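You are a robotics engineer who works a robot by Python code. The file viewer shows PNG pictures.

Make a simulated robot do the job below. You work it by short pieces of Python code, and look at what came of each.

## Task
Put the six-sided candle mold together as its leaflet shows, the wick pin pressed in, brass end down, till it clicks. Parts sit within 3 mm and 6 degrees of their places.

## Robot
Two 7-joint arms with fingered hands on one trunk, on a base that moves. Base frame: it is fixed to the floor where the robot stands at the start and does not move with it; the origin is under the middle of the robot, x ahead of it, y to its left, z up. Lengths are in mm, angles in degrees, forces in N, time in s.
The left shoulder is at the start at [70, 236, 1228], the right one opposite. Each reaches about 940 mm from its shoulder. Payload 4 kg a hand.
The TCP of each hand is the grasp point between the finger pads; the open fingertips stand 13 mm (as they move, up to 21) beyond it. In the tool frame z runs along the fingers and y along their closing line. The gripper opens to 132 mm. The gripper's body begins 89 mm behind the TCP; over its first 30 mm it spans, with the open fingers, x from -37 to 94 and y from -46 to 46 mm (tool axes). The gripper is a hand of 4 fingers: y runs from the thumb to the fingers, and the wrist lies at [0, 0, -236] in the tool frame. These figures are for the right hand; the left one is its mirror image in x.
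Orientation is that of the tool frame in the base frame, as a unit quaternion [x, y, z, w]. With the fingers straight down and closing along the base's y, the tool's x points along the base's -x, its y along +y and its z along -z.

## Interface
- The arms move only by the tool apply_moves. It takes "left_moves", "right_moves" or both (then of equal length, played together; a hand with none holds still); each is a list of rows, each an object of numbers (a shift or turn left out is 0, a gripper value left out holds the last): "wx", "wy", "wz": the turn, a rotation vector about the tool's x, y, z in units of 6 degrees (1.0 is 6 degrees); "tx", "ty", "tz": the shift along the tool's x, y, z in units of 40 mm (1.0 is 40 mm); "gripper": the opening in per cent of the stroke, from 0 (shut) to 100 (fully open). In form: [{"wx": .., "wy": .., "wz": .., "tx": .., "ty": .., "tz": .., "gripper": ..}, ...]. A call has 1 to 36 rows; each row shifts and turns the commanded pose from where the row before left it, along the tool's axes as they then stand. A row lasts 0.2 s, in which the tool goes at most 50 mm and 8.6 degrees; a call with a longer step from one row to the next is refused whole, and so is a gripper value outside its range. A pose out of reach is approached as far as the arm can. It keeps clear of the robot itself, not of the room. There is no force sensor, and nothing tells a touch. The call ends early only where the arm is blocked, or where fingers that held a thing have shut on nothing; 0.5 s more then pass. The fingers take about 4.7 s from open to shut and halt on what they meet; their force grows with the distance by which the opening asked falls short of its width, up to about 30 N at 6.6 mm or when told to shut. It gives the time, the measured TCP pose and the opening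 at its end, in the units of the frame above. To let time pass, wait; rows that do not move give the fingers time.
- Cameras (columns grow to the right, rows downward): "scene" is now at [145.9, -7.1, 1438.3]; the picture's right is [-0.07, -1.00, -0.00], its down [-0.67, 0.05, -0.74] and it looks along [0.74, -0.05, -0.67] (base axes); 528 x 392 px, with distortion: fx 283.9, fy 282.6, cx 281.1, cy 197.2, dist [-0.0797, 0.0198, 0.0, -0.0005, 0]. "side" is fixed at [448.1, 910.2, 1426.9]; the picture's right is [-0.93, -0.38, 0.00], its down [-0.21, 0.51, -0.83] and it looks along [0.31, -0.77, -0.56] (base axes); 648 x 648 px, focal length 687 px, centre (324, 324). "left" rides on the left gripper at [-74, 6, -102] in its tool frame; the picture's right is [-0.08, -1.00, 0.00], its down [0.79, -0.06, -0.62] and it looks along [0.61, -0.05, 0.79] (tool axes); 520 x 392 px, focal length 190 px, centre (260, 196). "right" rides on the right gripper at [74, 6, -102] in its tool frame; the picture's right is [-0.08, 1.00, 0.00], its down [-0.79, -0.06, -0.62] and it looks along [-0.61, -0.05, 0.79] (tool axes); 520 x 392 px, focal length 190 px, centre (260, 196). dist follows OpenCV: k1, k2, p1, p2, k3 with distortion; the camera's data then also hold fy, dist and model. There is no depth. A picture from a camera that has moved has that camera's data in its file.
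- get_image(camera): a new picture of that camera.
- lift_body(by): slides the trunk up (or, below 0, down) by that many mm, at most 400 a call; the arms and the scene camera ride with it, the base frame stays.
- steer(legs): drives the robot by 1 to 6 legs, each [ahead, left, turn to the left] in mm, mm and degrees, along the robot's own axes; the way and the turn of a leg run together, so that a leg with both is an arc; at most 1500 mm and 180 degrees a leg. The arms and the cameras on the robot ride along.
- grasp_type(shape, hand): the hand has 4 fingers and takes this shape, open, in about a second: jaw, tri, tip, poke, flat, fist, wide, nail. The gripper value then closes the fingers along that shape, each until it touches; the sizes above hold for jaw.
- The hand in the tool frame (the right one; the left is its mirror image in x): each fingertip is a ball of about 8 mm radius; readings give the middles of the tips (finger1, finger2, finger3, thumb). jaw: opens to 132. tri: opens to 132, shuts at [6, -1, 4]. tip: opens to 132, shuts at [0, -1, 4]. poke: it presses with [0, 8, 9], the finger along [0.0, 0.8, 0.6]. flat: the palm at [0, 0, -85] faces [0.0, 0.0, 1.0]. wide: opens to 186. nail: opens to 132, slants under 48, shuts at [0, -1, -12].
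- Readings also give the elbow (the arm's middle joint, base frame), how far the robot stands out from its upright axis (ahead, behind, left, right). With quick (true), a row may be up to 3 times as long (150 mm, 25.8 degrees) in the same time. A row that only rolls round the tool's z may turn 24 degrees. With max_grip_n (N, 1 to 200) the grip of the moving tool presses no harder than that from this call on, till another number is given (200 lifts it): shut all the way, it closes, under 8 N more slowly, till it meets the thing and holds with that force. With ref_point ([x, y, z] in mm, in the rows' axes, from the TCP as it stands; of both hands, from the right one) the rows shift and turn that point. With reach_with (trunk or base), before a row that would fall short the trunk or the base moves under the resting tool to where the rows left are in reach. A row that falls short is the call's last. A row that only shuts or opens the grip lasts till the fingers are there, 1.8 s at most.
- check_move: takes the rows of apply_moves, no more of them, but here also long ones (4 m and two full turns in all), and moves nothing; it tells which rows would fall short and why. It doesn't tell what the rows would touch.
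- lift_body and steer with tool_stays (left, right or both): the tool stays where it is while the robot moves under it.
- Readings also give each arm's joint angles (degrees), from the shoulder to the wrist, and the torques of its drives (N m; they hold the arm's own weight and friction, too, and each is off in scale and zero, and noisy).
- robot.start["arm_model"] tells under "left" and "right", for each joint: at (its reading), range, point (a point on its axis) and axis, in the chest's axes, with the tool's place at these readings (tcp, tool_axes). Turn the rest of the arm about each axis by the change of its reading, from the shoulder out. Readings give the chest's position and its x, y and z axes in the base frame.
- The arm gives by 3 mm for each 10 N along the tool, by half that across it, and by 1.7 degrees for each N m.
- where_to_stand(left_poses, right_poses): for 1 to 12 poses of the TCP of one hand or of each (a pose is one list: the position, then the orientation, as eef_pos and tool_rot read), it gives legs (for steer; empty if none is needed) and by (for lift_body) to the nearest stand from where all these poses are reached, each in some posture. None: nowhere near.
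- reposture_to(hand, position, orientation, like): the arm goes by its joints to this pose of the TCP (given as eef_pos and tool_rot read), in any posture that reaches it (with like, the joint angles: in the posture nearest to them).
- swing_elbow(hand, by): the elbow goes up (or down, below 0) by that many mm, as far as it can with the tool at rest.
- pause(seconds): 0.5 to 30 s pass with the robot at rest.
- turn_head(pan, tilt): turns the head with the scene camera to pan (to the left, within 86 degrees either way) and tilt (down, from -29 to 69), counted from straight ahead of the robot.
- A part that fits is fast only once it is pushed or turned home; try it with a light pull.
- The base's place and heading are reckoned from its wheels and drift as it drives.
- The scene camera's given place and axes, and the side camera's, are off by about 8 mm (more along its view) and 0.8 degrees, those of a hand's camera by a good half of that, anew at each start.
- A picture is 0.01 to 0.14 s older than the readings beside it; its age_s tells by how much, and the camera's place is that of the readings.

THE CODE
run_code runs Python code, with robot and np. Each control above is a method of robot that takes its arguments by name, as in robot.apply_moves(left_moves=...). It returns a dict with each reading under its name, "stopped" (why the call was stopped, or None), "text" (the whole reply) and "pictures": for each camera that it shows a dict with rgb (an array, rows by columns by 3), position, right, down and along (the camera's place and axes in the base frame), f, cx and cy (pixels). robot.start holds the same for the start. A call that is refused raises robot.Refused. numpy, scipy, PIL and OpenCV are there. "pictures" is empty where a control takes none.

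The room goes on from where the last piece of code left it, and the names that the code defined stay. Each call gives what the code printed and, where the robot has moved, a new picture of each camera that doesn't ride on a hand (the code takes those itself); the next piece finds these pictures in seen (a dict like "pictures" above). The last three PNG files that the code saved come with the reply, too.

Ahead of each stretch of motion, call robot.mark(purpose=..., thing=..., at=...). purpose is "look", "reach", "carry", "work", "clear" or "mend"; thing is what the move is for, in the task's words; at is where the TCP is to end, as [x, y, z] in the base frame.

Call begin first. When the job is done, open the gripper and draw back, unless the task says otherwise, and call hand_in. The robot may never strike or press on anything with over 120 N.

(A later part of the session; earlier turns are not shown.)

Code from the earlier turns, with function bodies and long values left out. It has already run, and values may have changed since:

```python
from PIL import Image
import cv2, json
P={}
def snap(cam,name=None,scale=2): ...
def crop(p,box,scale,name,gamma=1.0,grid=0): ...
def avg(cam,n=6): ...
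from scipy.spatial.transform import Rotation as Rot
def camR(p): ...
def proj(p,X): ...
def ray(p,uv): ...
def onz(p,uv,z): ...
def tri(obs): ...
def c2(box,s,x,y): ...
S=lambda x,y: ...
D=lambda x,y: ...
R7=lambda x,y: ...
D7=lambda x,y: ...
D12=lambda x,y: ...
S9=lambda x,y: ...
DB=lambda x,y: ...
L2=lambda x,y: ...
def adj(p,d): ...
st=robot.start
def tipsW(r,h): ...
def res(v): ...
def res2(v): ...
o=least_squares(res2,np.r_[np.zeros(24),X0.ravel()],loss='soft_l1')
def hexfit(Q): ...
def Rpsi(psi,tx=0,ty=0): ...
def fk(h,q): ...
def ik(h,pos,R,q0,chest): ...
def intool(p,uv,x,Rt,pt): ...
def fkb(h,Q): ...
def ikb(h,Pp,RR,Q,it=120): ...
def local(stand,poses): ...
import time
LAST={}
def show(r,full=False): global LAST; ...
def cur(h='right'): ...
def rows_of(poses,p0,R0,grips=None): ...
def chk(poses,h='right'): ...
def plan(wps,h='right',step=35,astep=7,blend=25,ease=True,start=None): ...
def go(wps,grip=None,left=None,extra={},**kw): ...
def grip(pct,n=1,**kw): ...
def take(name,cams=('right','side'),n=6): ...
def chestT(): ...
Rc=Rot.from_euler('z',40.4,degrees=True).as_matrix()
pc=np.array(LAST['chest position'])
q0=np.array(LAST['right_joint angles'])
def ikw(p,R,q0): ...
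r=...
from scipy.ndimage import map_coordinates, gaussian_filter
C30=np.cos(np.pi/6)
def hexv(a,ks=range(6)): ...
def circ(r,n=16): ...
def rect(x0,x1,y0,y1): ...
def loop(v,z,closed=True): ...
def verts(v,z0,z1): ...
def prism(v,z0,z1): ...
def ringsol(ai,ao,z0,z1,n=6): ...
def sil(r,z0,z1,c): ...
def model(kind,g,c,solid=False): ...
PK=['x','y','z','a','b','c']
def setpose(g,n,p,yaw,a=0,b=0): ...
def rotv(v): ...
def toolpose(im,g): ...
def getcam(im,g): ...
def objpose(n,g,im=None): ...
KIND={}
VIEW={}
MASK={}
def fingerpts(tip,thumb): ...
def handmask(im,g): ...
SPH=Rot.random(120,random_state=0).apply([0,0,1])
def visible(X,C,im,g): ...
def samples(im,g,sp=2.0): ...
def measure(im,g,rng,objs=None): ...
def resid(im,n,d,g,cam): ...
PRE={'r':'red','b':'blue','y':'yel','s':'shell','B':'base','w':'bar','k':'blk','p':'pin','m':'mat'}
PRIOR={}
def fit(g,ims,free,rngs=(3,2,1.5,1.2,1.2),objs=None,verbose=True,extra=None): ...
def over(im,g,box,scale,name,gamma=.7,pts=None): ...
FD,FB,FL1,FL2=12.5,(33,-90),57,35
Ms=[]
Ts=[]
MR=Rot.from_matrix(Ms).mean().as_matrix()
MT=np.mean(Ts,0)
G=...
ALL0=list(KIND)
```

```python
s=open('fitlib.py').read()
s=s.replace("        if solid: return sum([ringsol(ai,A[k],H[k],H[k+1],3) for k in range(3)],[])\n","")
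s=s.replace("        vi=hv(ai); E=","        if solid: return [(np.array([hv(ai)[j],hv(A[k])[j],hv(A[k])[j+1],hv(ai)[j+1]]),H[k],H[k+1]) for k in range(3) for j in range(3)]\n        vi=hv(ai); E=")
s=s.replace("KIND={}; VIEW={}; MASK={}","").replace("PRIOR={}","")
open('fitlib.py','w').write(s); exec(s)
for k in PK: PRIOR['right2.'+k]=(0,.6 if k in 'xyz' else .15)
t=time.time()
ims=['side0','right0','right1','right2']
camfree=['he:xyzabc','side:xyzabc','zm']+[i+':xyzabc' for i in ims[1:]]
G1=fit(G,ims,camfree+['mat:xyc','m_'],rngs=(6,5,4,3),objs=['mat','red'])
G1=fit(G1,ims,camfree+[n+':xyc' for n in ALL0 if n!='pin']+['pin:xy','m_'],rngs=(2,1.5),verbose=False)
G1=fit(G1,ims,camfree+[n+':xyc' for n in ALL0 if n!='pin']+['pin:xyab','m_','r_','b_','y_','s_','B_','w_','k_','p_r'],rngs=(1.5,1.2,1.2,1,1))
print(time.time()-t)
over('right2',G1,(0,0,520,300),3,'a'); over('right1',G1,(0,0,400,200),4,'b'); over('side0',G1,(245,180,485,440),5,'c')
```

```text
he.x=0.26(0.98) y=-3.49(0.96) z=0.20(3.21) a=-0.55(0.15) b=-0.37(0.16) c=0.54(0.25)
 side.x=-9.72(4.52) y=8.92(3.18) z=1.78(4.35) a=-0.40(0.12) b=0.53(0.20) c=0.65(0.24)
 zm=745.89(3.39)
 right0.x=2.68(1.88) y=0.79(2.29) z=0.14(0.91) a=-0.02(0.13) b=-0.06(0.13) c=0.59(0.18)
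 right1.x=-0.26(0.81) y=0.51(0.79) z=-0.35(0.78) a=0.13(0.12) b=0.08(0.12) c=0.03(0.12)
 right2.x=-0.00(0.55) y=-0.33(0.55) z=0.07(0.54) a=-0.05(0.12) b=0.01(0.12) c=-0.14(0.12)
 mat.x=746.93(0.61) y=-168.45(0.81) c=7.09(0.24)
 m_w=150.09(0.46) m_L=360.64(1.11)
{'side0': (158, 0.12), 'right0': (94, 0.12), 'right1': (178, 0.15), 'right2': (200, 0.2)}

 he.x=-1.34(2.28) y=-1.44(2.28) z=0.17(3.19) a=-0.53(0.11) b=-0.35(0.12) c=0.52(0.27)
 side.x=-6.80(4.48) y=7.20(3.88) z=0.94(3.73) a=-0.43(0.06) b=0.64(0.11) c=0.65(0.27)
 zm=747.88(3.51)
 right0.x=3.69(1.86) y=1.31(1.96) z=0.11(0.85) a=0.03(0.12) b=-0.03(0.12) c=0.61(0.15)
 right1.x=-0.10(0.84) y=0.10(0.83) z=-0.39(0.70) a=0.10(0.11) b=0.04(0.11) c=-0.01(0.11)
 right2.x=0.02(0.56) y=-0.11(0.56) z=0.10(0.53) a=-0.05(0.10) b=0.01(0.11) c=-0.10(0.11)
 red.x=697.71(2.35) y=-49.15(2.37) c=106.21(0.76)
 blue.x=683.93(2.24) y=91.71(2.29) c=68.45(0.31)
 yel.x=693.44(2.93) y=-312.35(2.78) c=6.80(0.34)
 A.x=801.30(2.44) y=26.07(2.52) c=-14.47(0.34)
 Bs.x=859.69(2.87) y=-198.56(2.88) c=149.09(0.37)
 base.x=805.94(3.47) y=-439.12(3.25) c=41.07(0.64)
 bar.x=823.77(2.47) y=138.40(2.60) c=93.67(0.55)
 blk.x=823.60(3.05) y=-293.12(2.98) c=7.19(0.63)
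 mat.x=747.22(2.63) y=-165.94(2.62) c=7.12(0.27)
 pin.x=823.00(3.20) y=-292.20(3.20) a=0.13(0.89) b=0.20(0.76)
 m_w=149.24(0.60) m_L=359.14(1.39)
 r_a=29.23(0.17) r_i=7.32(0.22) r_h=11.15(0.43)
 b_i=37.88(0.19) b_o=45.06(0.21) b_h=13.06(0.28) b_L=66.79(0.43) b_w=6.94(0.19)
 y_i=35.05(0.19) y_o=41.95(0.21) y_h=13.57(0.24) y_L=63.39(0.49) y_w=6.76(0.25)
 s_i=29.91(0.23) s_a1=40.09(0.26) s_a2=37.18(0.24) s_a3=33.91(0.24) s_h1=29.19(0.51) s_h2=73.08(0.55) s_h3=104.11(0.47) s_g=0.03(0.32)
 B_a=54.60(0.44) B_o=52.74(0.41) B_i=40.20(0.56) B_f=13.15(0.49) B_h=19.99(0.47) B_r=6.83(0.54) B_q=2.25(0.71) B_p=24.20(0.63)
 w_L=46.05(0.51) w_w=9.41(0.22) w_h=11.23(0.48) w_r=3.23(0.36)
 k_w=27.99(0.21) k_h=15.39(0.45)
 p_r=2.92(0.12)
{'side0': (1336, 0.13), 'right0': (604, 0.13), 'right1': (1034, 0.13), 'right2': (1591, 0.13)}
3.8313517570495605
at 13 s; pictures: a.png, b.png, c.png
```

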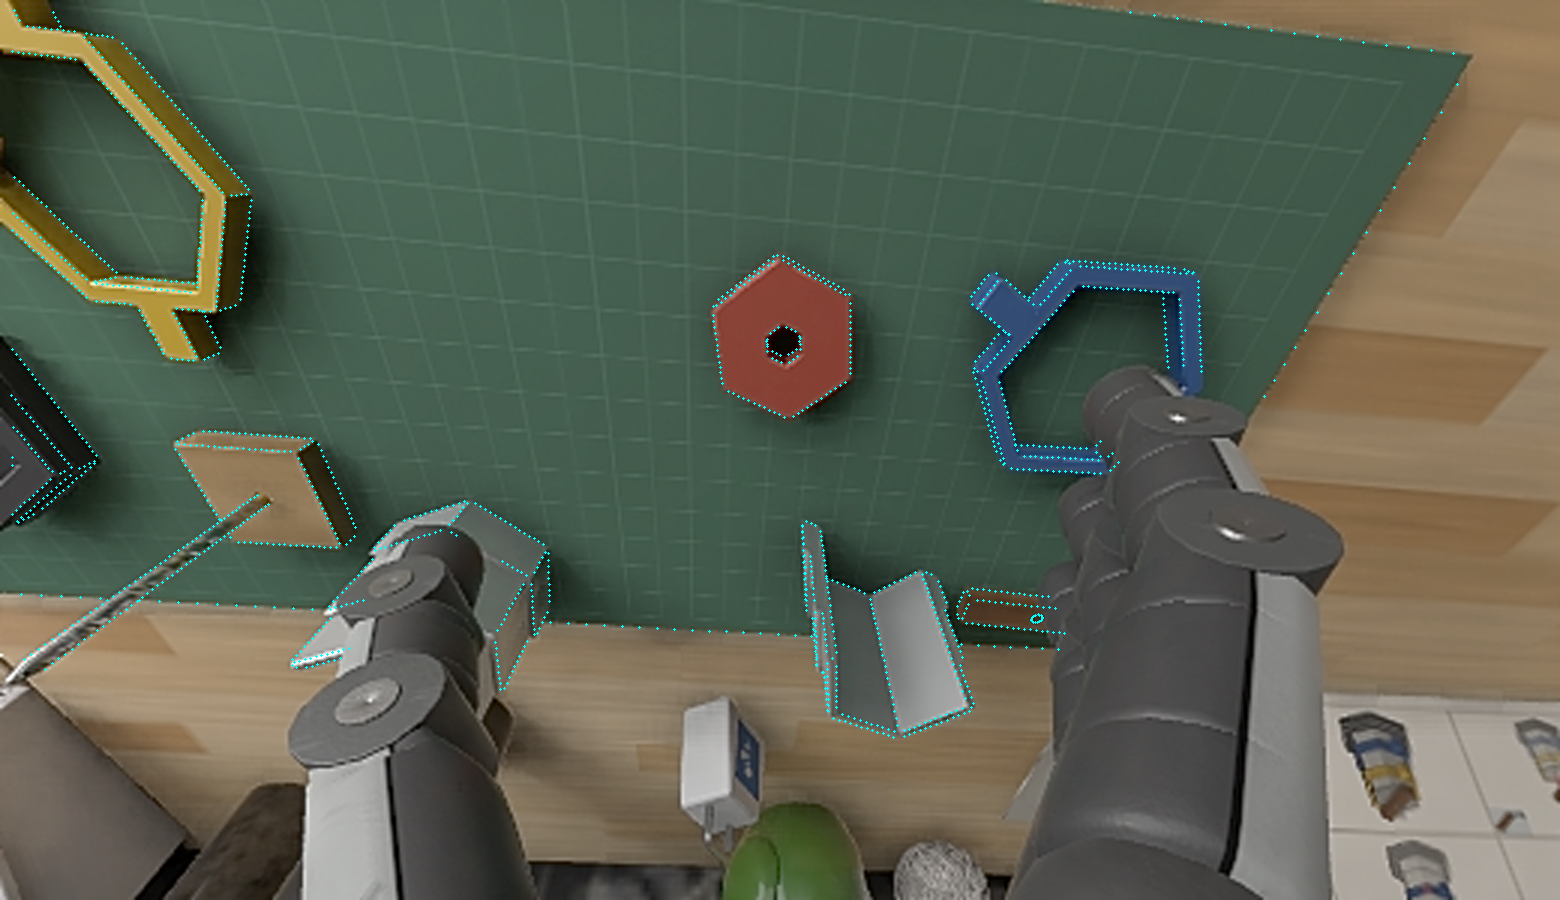

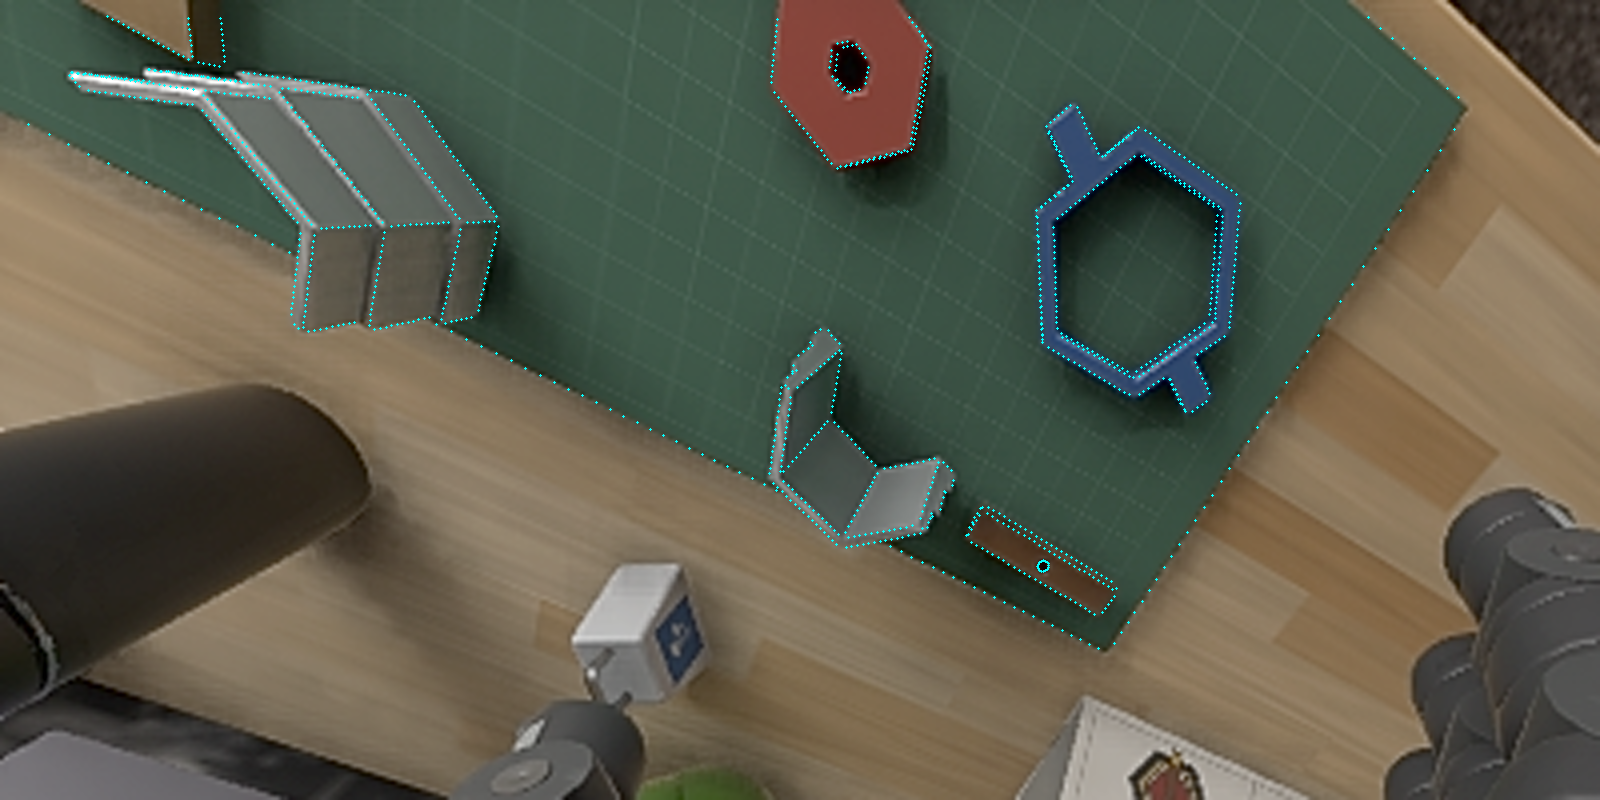

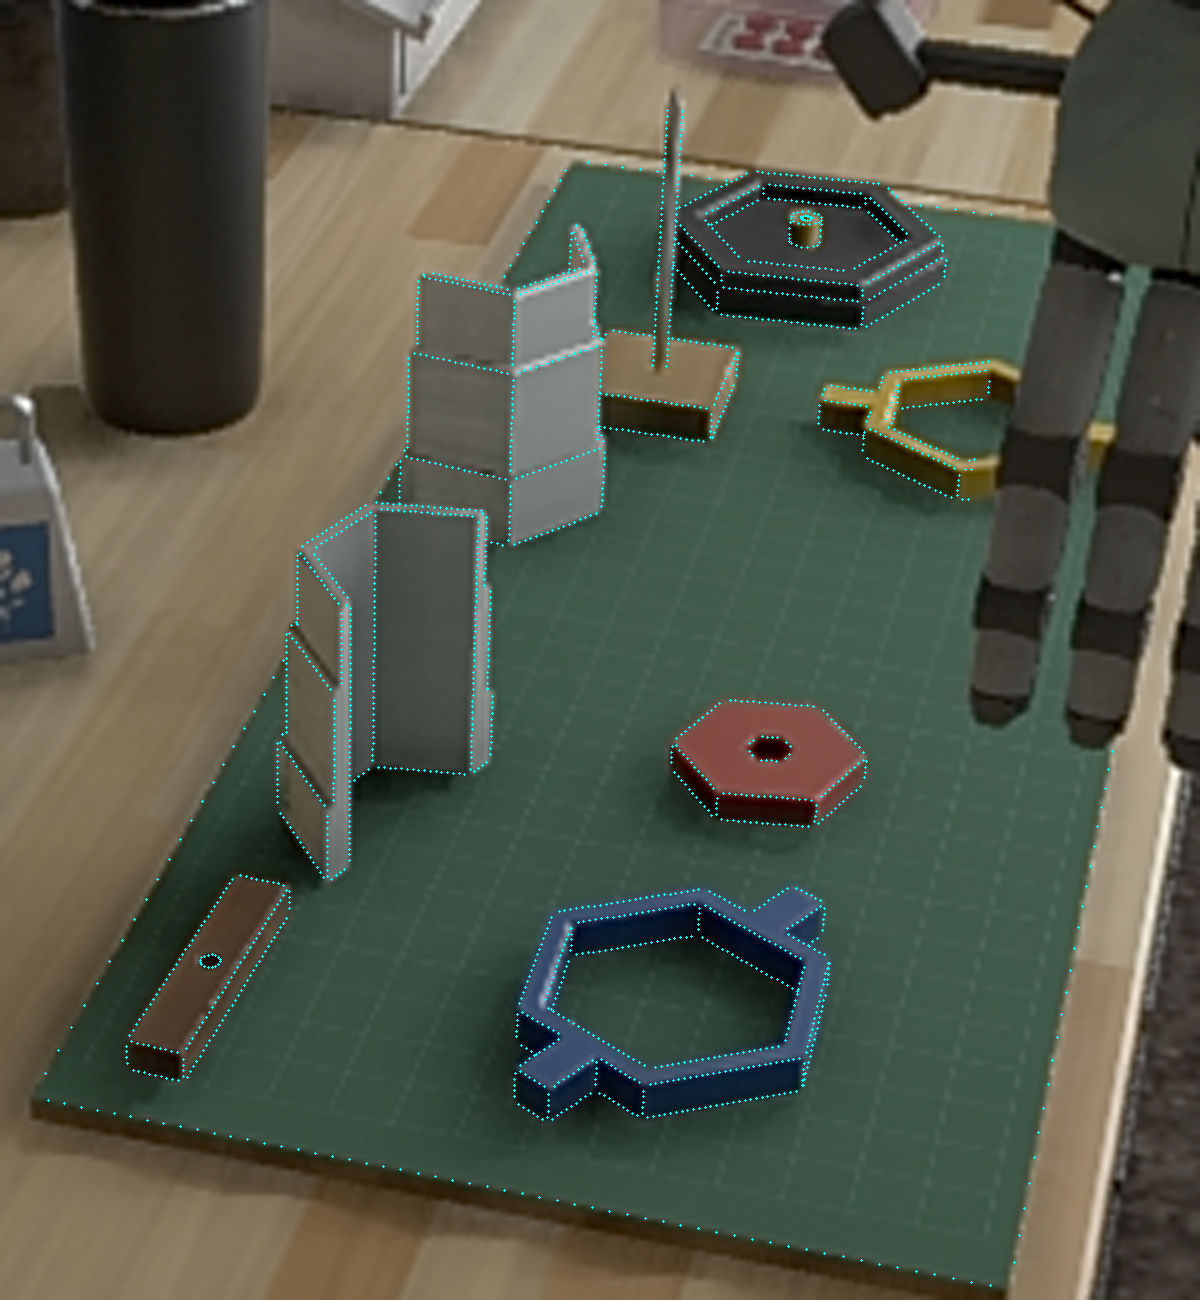

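```python
G=G1
def tipcirc(im,g,r=8,usecam=True):
    rd=P[im]['rd']; t,R=toolpose('right'+im.replace('right','').replace('side',''),g); cam=getcam(im,g); out=[]
    for tip in rd['right_fingertips']:
        c=R.apply(tip)+t; d=c-cam['position']; L=np.linalg.norm(d); d/=L; a=np.cross(d,[0,0,1]); a/=np.linalg.norm(a); b=np.cross(d,a)
        an=np.linspace(0,2*np.pi,60)[:,None]; out.append(c+(a*np.cos(an)+b*np.sin(an))*r*L/np.sqrt(L*L-r*r))
    return np.concatenate(out)
s=open('fitlib.py').read().replace("(255,255,0),0,9,1)","(255,255,0),0,9 if len(pts)<30 else 2,1)"); open('fitlib.py','w').write(s); exec(s)
over('right2',G,(335,110,455,230),8,'a',.5,tipcirc('right2',G)); over('right1',G,(85,160,185,270),8,'b',.5,tipcirc('right1',G))
VIEW['side1']=[];VIEW['side2']=[]
over('side1',G,(320,100,440,220),8,'c',.5,tipcirc('side1',G))
```

```text
at 13 s; pictures: a.png, b.png, c.png
```

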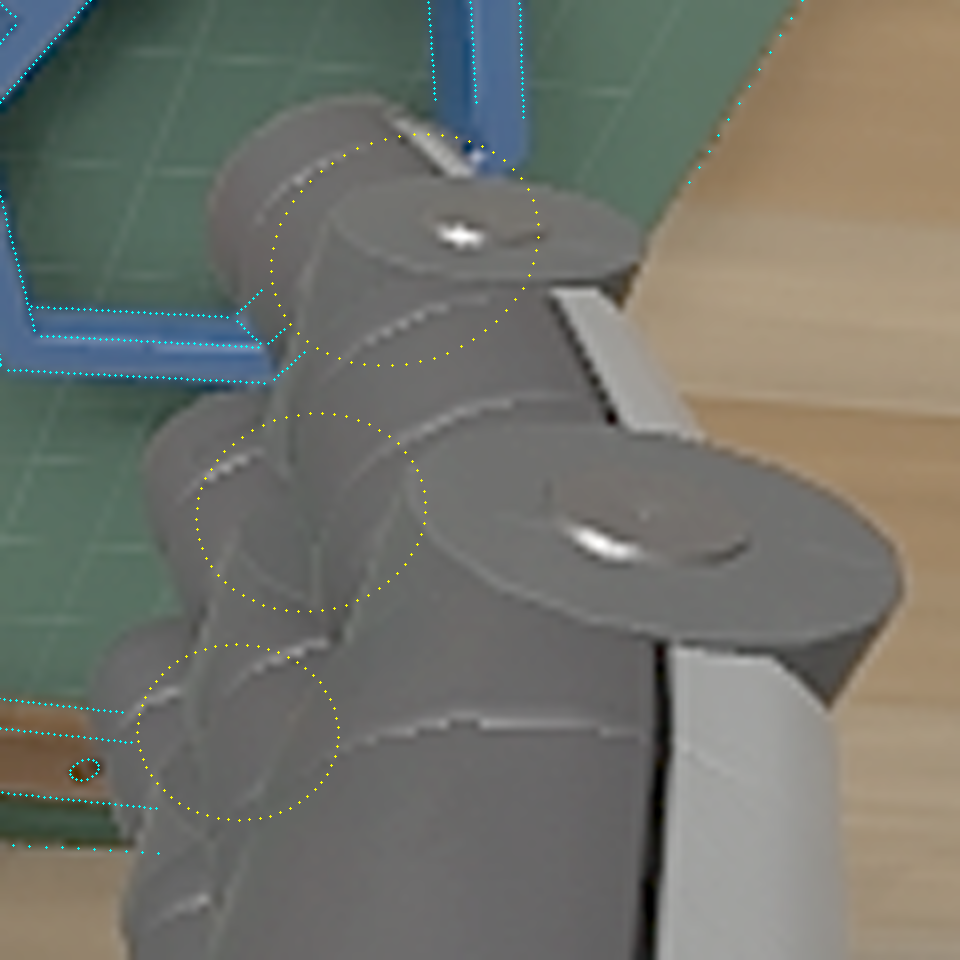

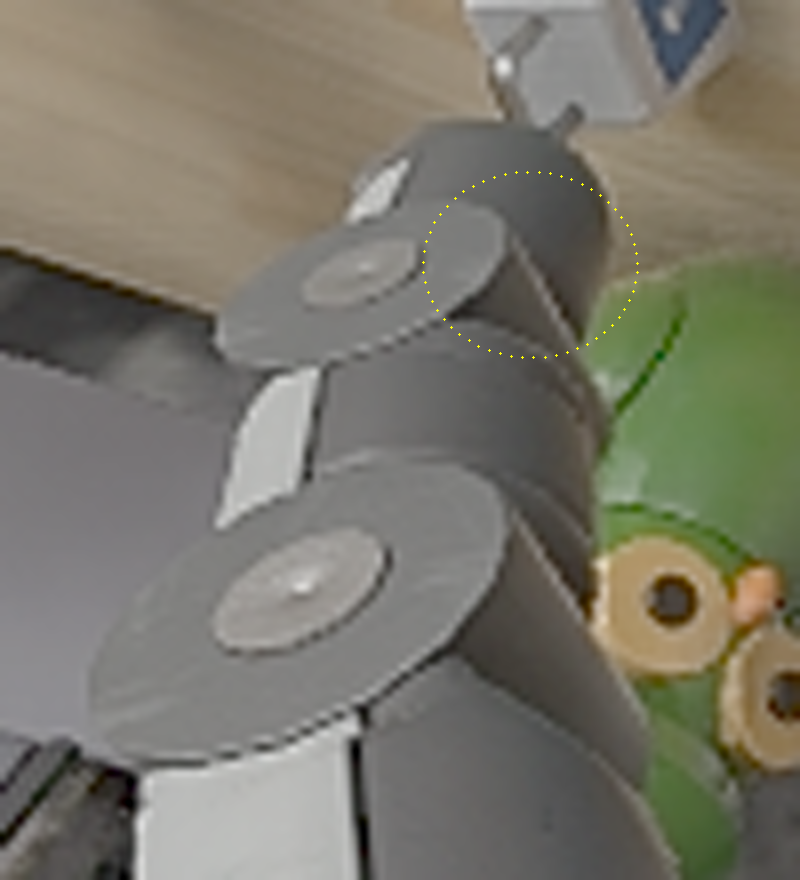

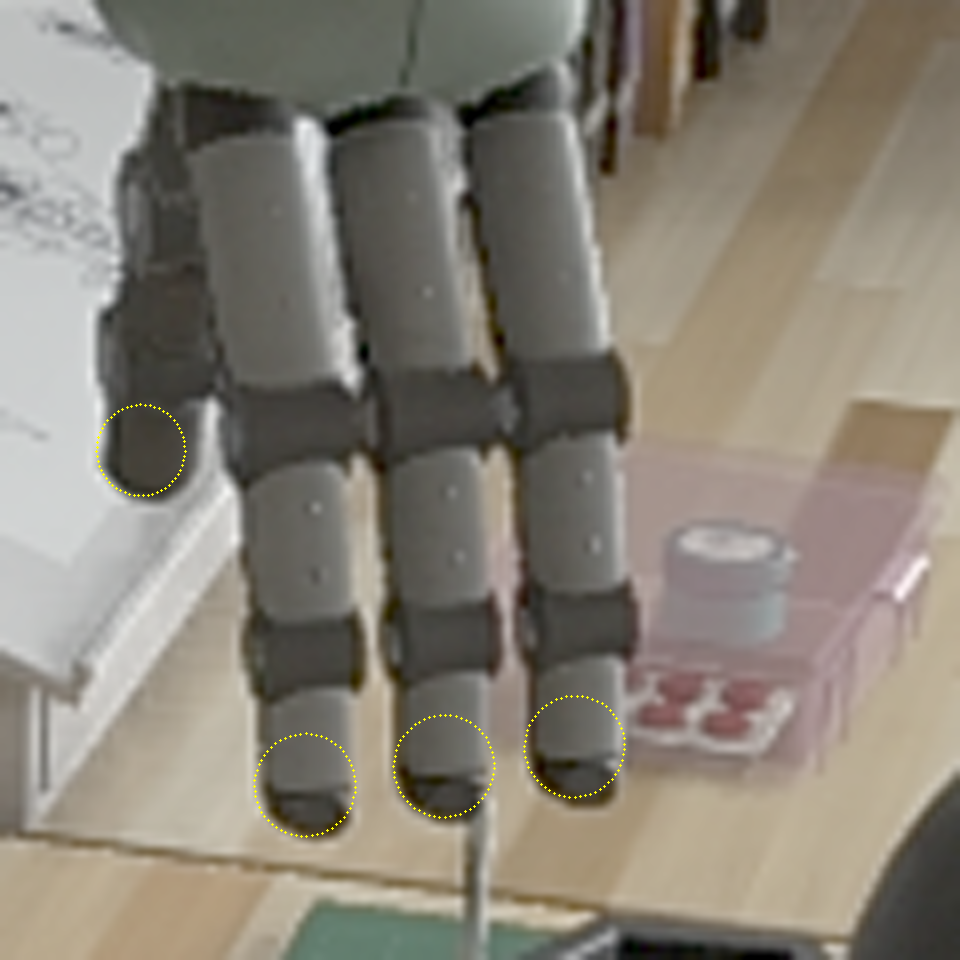

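```python
A8=lambda x,y:c2((335,110),8,x,y); B8=lambda x,y:c2((85,160),8,x,y); C8=lambda x,y:c2((320,100),8,x,y)
SIL=[('right2',0,[A8(*u) for u in [(208,215),(222,165),(262,120),(330,95),(375,98)]]),('right2',1,[A8(*u) for u in [(143,470),(160,430),(200,402)]]),('right2',2,[A8(*u) for u in [(90,680),(108,645),(150,622)]]),('right1',3,[B8(*u) for u in [(360,185),(400,145),(460,120),(540,128),(590,165),(612,225)]])]
CEN=[('side1',2,C8(308,793)),('side1',1,C8(447,776)),('side1',0,C8(579,760)),('side1',3,C8(150,452))]
G['f_r']=7.8;G['f_t']=8.8;PRIOR['f_r']=(7.8,.3);PRIOR['f_t']=(9,.7)
def extra(g):
    r=[]
    for im,i,uv in SIL:
        cam=getcam(im,g); t,R=toolpose(im,g); c=R.apply(P[im]['rd']['right_fingertips'][i])+t-cam['position']
        r+=list((np.linalg.norm(np.cross(ray(cam,uv),c),axis=1)-g['f_t' if i==3 else 'f_r'])/.7)
    for im,i,uv in CEN:
        t,R=toolpose(im.replace('side','right'),g); r+=list((proj(getcam(im,g),R.apply(P[im]['rd']['right_fingertips'][i])+t)[0]-uv)/.8)
    return np.array(r)
allfree=[n+':xyc' for n in ALL0 if n!='pin']+['pin:xyab','m_','r_','b_','y_','s_','B_','w_','k_','p_r']
G1=fit(G,ims,camfree+allfree+['f_'],rngs=(1.2,1,1),extra=extra); print(extra(G1))
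over('right2',G1,(335,110,455,230),6,'a',.5,tipcirc('right2',G1)); over('side2',G1,(370,190,450,290),8,'b',.5,tipcirc('side2',G1))
over('side1',G1,(320,100,440,220),6,'c',.5,tipcirc('side1',G1))
```

```text
he.x=-3.65(0.44) y=2.39(0.53) z=-2.56(0.50) a=-0.52(0.10) b=-0.36(0.11) c=0.35(0.19)
 side.x=-8.34(3.28) y=8.22(3.20) z=2.88(2.17) a=-0.43(0.06) b=0.66(0.09) c=0.84(0.19)
 zm=751.55(1.14)
 right0.x=3.63(1.63) y=1.82(1.77) z=-0.02(0.84) a=0.02(0.11) b=-0.02(0.12) c=0.61(0.15)
 right1.x=0.54(0.69) y=0.01(0.68) z=-0.69(0.64) a=0.07(0.11) b=-0.03(0.11) c=0.00(0.10)
 right2.x=-0.21(0.54) y=-0.12(0.53) z=0.24(0.52) a=-0.05(0.10) b=0.02(0.11) c=-0.10(0.10)
 red.x=698.32(0.72) y=-44.67(0.65) c=106.37(0.75)
 blue.x=684.12(0.75) y=95.73(0.76) c=68.65(0.26)
 yel.x=694.87(1.25) y=-307.14(1.19) c=6.98(0.28)
 A.x=801.35(0.86) y=30.68(0.72) c=-14.29(0.29)
 Bs.x=860.35(1.19) y=-193.20(0.98) c=149.27(0.32)
 base.x=807.51(1.72) y=-433.27(1.58) c=41.12(0.60)
 bar.x=823.45(1.02) y=142.75(0.99) c=93.85(0.52)
 blk.x=824.64(1.36) y=-287.56(1.21) c=7.31(0.60)
 mat.x=748.07(0.97) y=-161.03(0.98) c=7.30(0.20)
 pin.x=824.09(1.67) y=-286.72(1.67) a=0.09(0.87) b=0.18(0.75)
 m_w=148.86(0.51) m_L=358.16(1.17)
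 r_a=29.14(0.16) r_i=7.30(0.22) r_h=11.14(0.44)
 b_i=37.78(0.17) b_o=44.91(0.18) b_h=13.04(0.28) b_L=66.59(0.40) b_w=6.93(0.19)
 y_i=34.98(0.18) y_o=41.83(0.19) y_h=13.57(0.24) y_L=63.13(0.47) y_w=6.73(0.25)
 s_i=29.86(0.23) s_a1=40.00(0.24) s_a2=37.12(0.23) s_a3=33.88(0.22) s_h1=29.18(0.50) s_h2=72.76(0.51) s_h3=103.77(0.43) s_g=0.07(0.32)
 B_a=54.52(0.43) B_o=52.57(0.40) B_i=39.92(0.56) B_f=13.26(0.45) B_h=19.96(0.46) B_r=6.92(0.54) B_q=2.12(0.72) B_p=24.25(0.64)
 w_L=45.93(0.49) w_w=9.38(0.22) w_h=11.17(0.49) w_r=3.20(0.37)
 k_w=27.91(0.20) k_h=15.39(0.45)
 p_r=2.92(0.12)
 f_r=7.89(0.27) f_t=9.38(0.36)
{'side0': (1333, 0.13), 'right0': (592, 0.13), 'right1': (1036, 0.13), 'right2': (1561, 0.13)}
[ 0.22  0.68  0.88  0.46  0.02 -0.1  -0.17 -0.88 -0.    0.05 -0.49  0.52 -0.2  -0.21  0.09  0.19  0.16  0.23  0.06  0.17 -0.19 -0.08 -0.73 -0.36  0.84]
at 13 s; pictures: a.png, b.png, c.png
```

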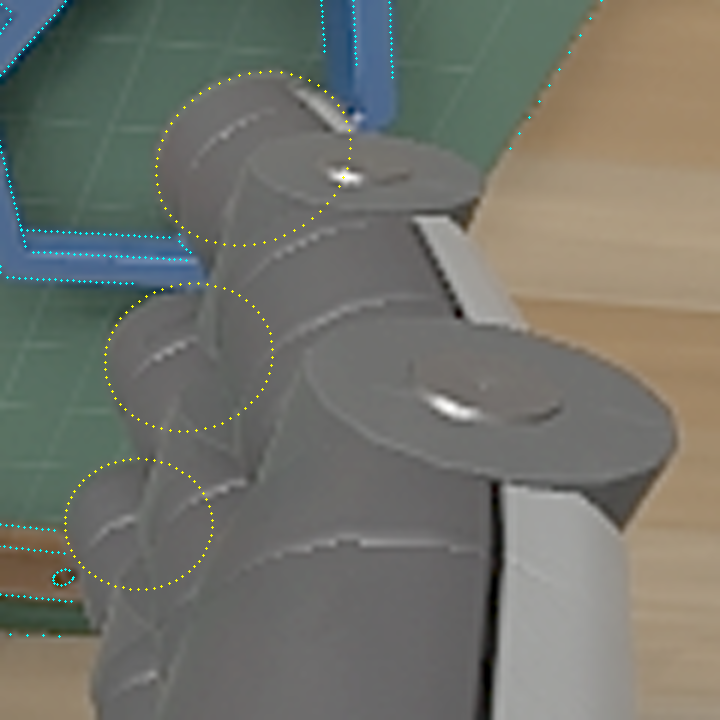

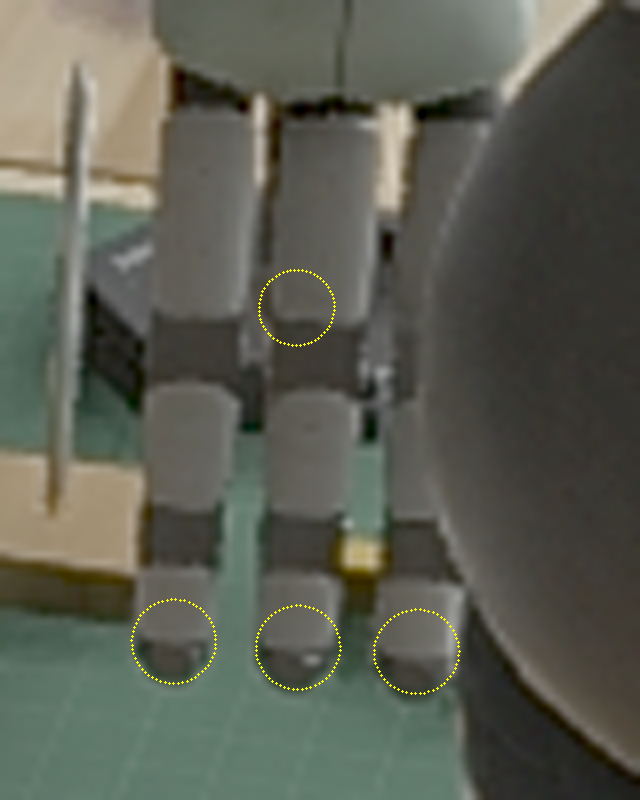

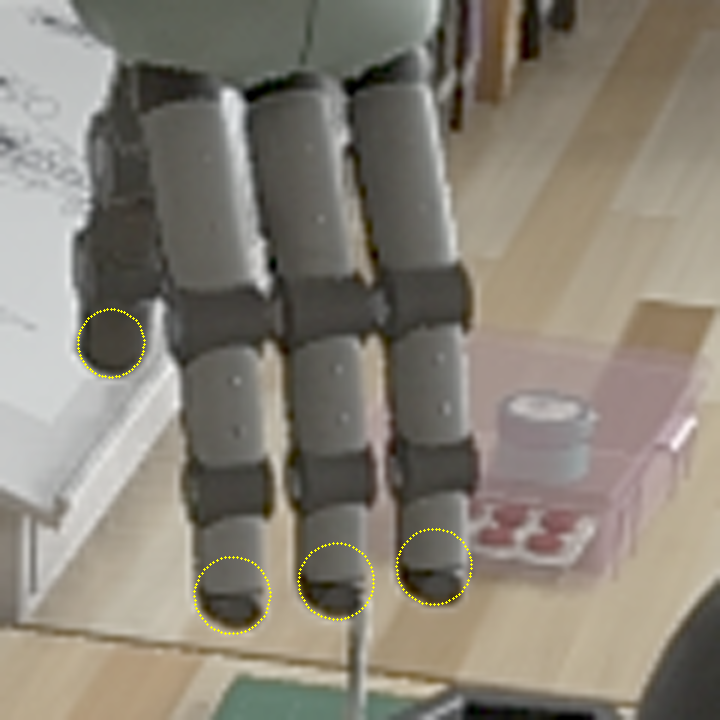

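```python
G=G1
robot.mark(purpose='reach',thing='red floor plate of the candle mold',at=[698.3,-44.7,765])
r=go([((G['red.x'],G['red.y'],G['zm']+40),G['red.c']-90)],grip=56,left=(-80,15,0),step=18)
take('3'); VIEW['right3']=ALL0; VIEW['side3']=ALL0
for k in PK: PRIOR['right3.'+k]=PRIOR['right2.'+k]
print(toolpose('right3',G)[0],P['right3']['rd']['right_fingertips'],P['right3']['rd']['right_finger_gap'])
over('right3',G,(0,0,520,330),2.8,'a',.6,tipcirc('right3',G))
```

```text
stopped: None t 15.6
 pos [697.1, -44.9, 791.9] psi,ry,rx [16.33  0.11 -0.02] gap 72.1 
 q [71.7, 69.4, -119.9, 108.9, -46.0, -19.8, 57.3] tq [11.21, 3.43, 5.81, 1.6, -0.05, 0.1, -0.08] 
 tips [[23.1, 43.7, 5.3], [-0.1, 43.3, 4.8], [-22.9, 44.9, 5.7], [0.0, -46.2, 2.6]] chest [189.9, 31.7, 1357.0]
[697.66 -45.52 792.51] [[23.1, 43.7, 5.3], [-0.1, 43.3, 4.8], [-22.9, 44.9, 5.7], [0.0, -46.2, 2.6]] 72.1
at 16 s; pictures: scene, side, a.png
```

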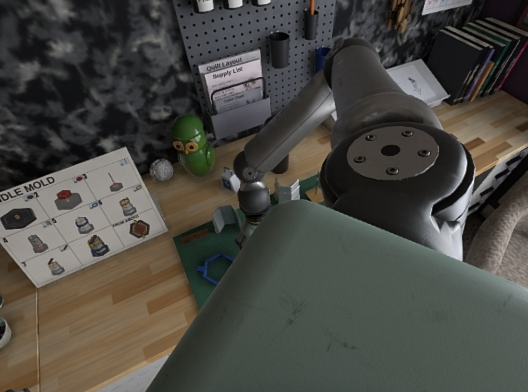

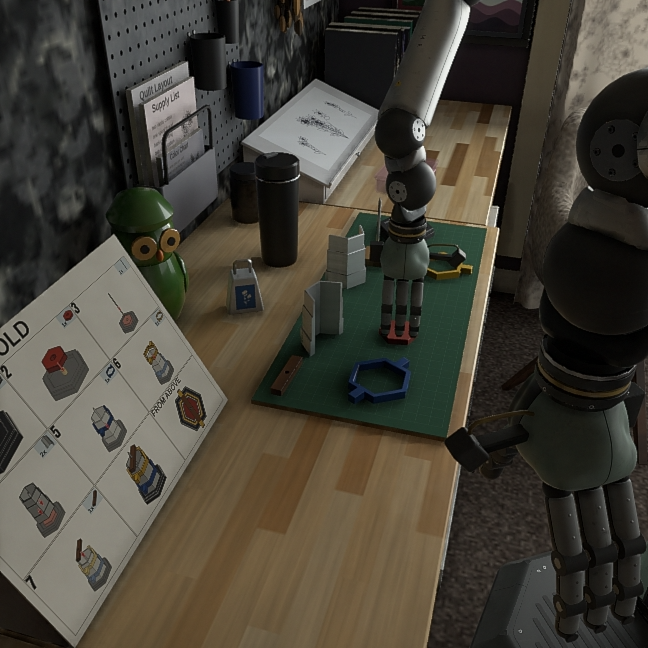

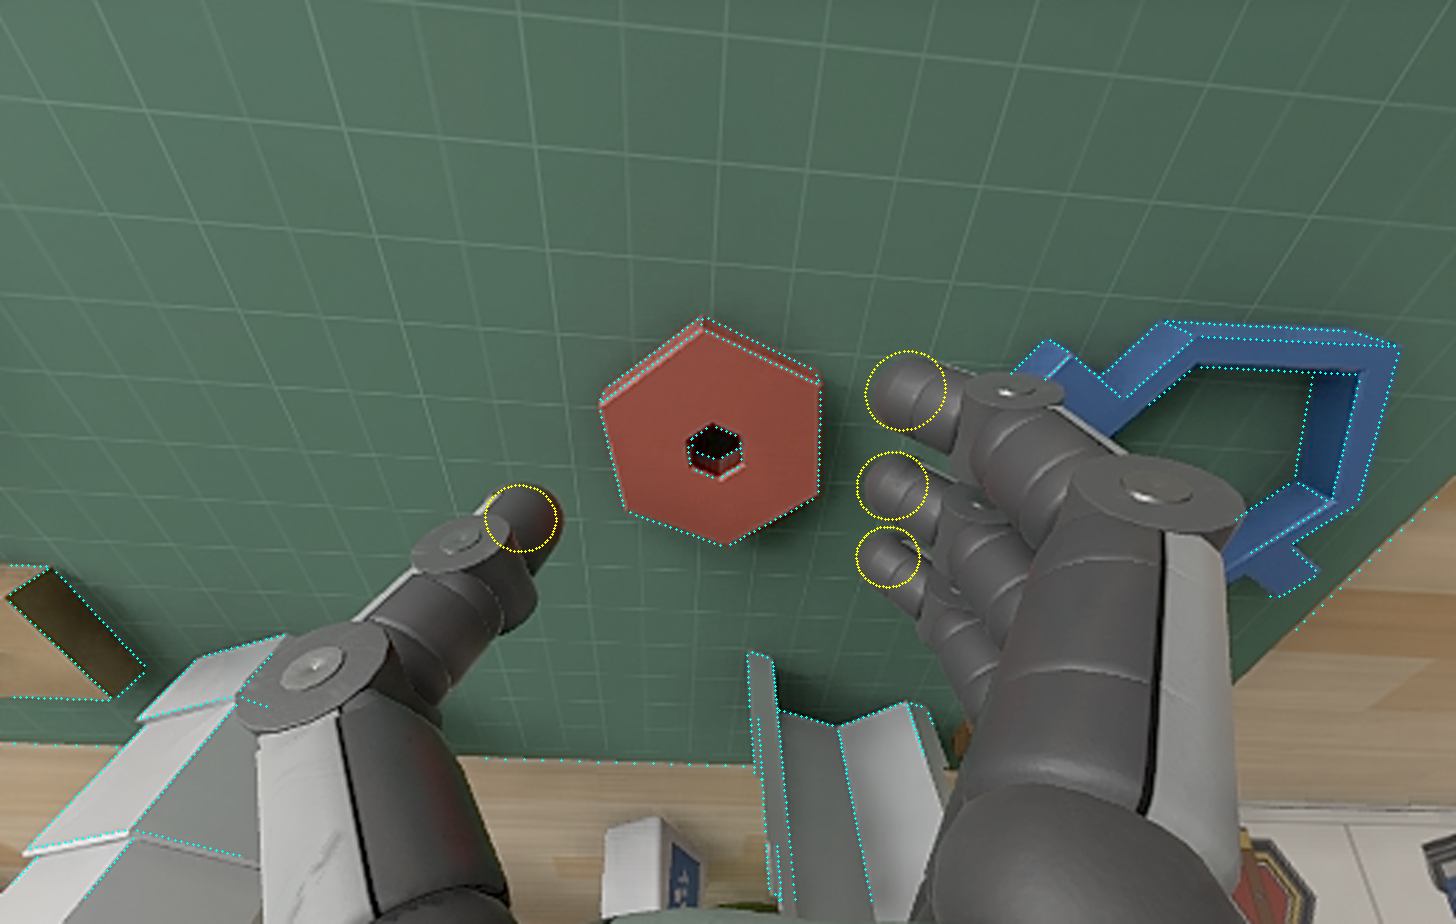

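```python
ims=['side0','right0','right1','right2','right3']
def camf(ims): return ['he:xyzabc','side:xyzabc','zm']+[i+':xyzabc' for i in ims if i.startswith('right')]
G1=fit(G,ims,camf(ims)+allfree+['f_'],rngs=(1.5,1.2,1,1),extra=extra)
def jt(im,uvs,x,s,box=(0,0),g=None):
    g=g or G; t,R=toolpose(im,g); return intool(getcam(im,g),[c2(box,s,*u) for u in uvs],x,R,t)
print(jt('right2',[(460,234),(648,512)],32,8,(335,110)),jt('right1',[(365,268),(300,586)],10.5,8,(85,160)))
print(jt('right3',[(1016,390),(1157,489)],32,2.8),jt('right3',[(982,504)],9,2.8),jt('right3',[(461,541),(313,667)],10.5,2.8))
over('side3',G1,(360,230,480,360),8,'b',.5,tipcirc('side3',G1))
```

```text
he.x=-3.74(0.42) y=2.32(0.51) z=-2.56(0.49) a=-0.55(0.09) b=-0.33(0.10) c=0.35(0.18)
 side.x=-8.60(3.17) y=7.90(2.69) z=3.31(2.03) a=-0.41(0.05) b=0.69(0.09) c=0.86(0.19)
 zm=751.37(0.82)
 right0.x=3.58(1.50) y=1.70(1.60) z=-0.14(0.83) a=-0.01(0.11) b=-0.03(0.12) c=0.62(0.14)
 right1.x=0.46(0.64) y=-0.11(0.61) z=-0.69(0.63) a=0.08(0.10) b=-0.02(0.10) c=0.02(0.09)
 right2.x=-0.36(0.42) y=-0.17(0.41) z=0.24(0.40) a=-0.05(0.09) b=0.03(0.10) c=-0.09(0.09)
 right3.x=0.20(0.42) y=0.14(0.41) z=0.04(0.47) a=0.03(0.09) b=0.01(0.10) c=-0.03(0.09)
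 red.x=698.07(0.59) y=-44.61(0.52) c=106.43(0.42)
 blue.x=683.93(0.64) y=95.99(0.63) c=68.80(0.22)
 yel.x=694.70(1.14) y=-307.17(0.94) c=7.01(0.28)
 A.x=801.16(0.71) y=30.66(0.61) c=-14.28(0.25)
 Bs.x=860.10(1.02) y=-193.09(0.82) c=149.41(0.25)
 base.x=807.50(1.60) y=-433.10(1.28) c=40.98(0.59)
 bar.x=823.16(0.90) y=142.70(0.87) c=93.84(0.52)
 blk.x=824.32(1.20) y=-287.41(0.96) c=7.33(0.41)
 mat.x=747.78(0.84) y=-161.19(0.83) c=7.30(0.19)
 pin.x=823.83(1.57) y=-286.67(1.53) a=0.12(0.88) b=0.25(0.75)
 m_w=148.82(0.42) m_L=358.00(0.98)
 r_a=29.10(0.12) r_i=7.34(0.14) r_h=11.16(0.31)
 b_i=38.33(0.14) b_o=44.86(0.15) b_h=13.75(0.18) b_L=66.28(0.29) b_w=6.92(0.16)
 y_i=34.95(0.17) y_o=41.82(0.17) y_h=13.60(0.24) y_L=63.12(0.45) y_w=6.69(0.26)
 s_i=29.88(0.18) s_a1=39.97(0.19) s_a2=37.02(0.17) s_a3=33.89(0.18) s_h1=29.52(0.35) s_h2=73.23(0.28) s_h3=103.91(0.37) s_g=-0.04(0.24)
 B_a=54.43(0.42) B_o=52.28(0.38) B_i=39.96(0.57) B_f=13.30(0.45) B_h=20.19(0.45) B_r=6.87(0.53) B_q=2.16(0.70) B_p=24.21(0.62)
 w_L=45.84(0.49) w_w=9.36(0.22) w_h=11.26(0.48) w_r=3.15(0.37)
 k_w=27.81(0.16) k_h=15.54(0.22)
 p_r=2.92(0.12)
 f_r=7.88(0.27) f_t=9.39(0.36)
{'side0': (1338, 0.15), 'right0': (592, 0.13), 'right1': (1036, 0.14), 'right2': (1557, 0.13), 'right3': (1056, 0.13)}
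[[ 32.    66.59 -20.95]
 [ 32.    58.86 -49.4 ]] [[ 10.5  -68.9  -17.48]
 [ 10.5  -56.23 -47.6 ]]
[[ 32.    54.57 -18.53]
 [ 32.    57.79 -49.73]] [[  9.    54.05 -18.03]] [[ 10.5  -48.11 -19.75]
 [ 10.5  -59.48 -50.16]]
at 16 s; pictures: b.png
```

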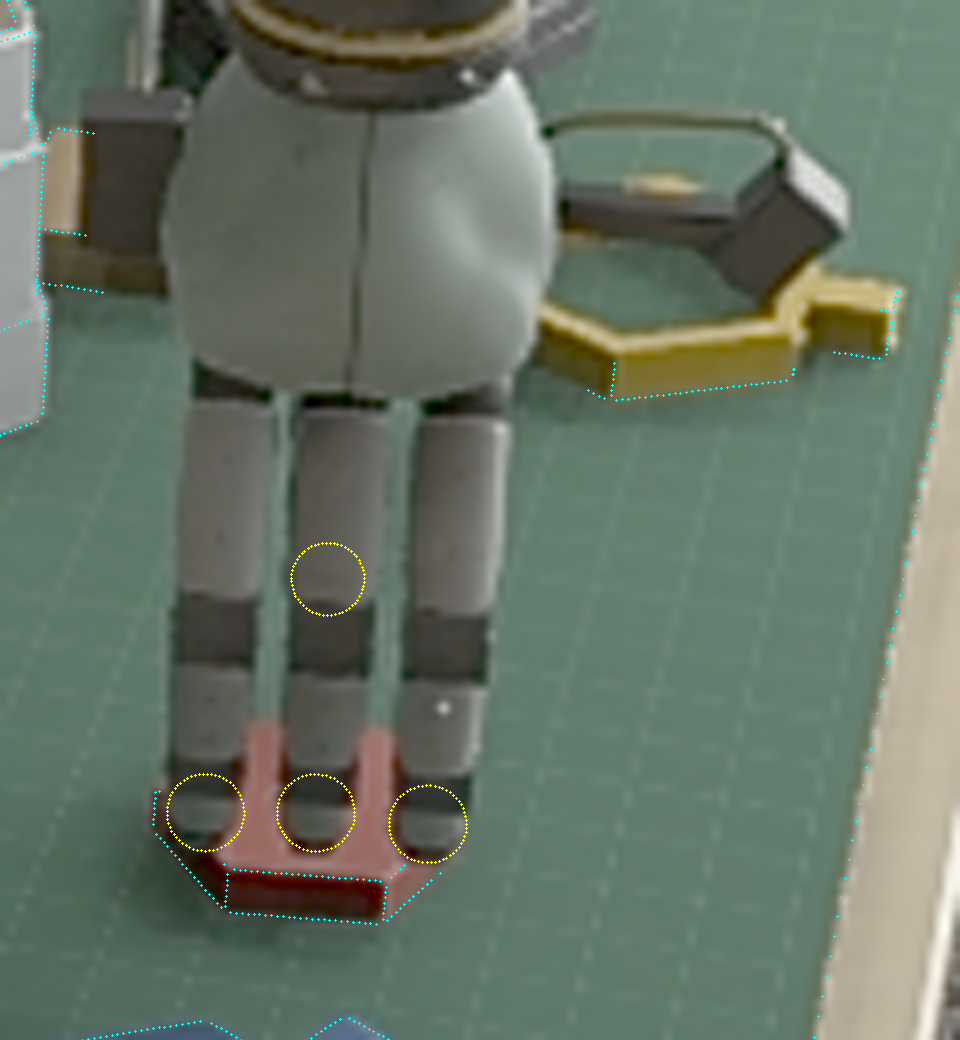

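```python
G=G1
def goT(im,wps,g=None,**kw):
    """waypoints in the calibrated frame; im = picture taken at the present pose"""
    g=g or G; t,R=toolpose(im,g); p0,R0=cur(); dR=R0*R.inv()
    return go([(np.array(p,float)-t+p0,dR*(Rpsi(a) if np.isscalar(a) else a)) for p,a in wps],**kw)
def newim(n,objs,cams=('right','side')):
    take(n,cams); VIEW['right'+n]=list(objs); VIEW['side'+n]=list(objs)
    for k in PK: PRIOR['right'+n+'.'+k]=(0,.5 if k in 'xyz' else .12)
    rd=P['right'+n]['rd']; global LAST; LAST=rd
    t,R=toolpose('right'+n,G); print(n,'cam-derived tool',t,(R*Rot.from_quat([0,1,0,0]).inv()).as_euler('zyx',degrees=True),'gap',rd['right_finger_gap'],rd['right_fingertips'])
r=goT('right3',[((G['red.x'],G['red.y'],G['zm']+13.6),G['red.c']-90)],step=10)
r=grip(0,2,max_grip_n=10)
newim('4',ALL0)
over('right4',G,(130,70,420,280),4.5,'a',.6,tipcirc('right4',G))
```

```text
stopped: None t 16.8
 pos [698.5, -45.0, 764.5] psi,ry,rx [16.33  0.11 -0.02] gap 72.1 
 q [68.2, 66.4, -120.2, 104.6, -42.1, -19.6, 56.1] tq [11.18, 3.75, 5.52, 1.54, 0.09, 0.05, -0.12] 
 tips [[23.1, 43.7, 5.3], [-0.1, 43.3, 4.8], [-22.9, 44.9, 5.7], [0.0, -46.2, 2.6]] chest [190.1, 31.7, 1357.0]
stopped: None t 18.7
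 pos [698.5, -44.5, 764.7] psi,ry,rx [16.33  0.11 -0.02] gap 52.2 
 q [68.2, 66.4, -120.2, 104.7, -42.1, -19.6, 56.1] tq [11.58, 3.08, 5.38, 1.1, -0.1, 0.1, -0.04] 
 tips [[22.9, 30.9, 5.4], [-0.2, 34.7, 4.7], [-23.1, 30.6, 4.3], [-0.2, -37.0, 3.1]] chest [190.0, 31.7, 1357.0]
4 cam-derived tool [698.99 -42.85 764.7 ] [16.36  0.28 -0.  ] gap 52.2 [[22.9, 30.9, 5.4], [-0.2, 34.7, 4.7], [-23.1, 30.6, 4.3], [-0.2, -37.0, 3.1]]
at 19 s; pictures: scene, side, a.png
```

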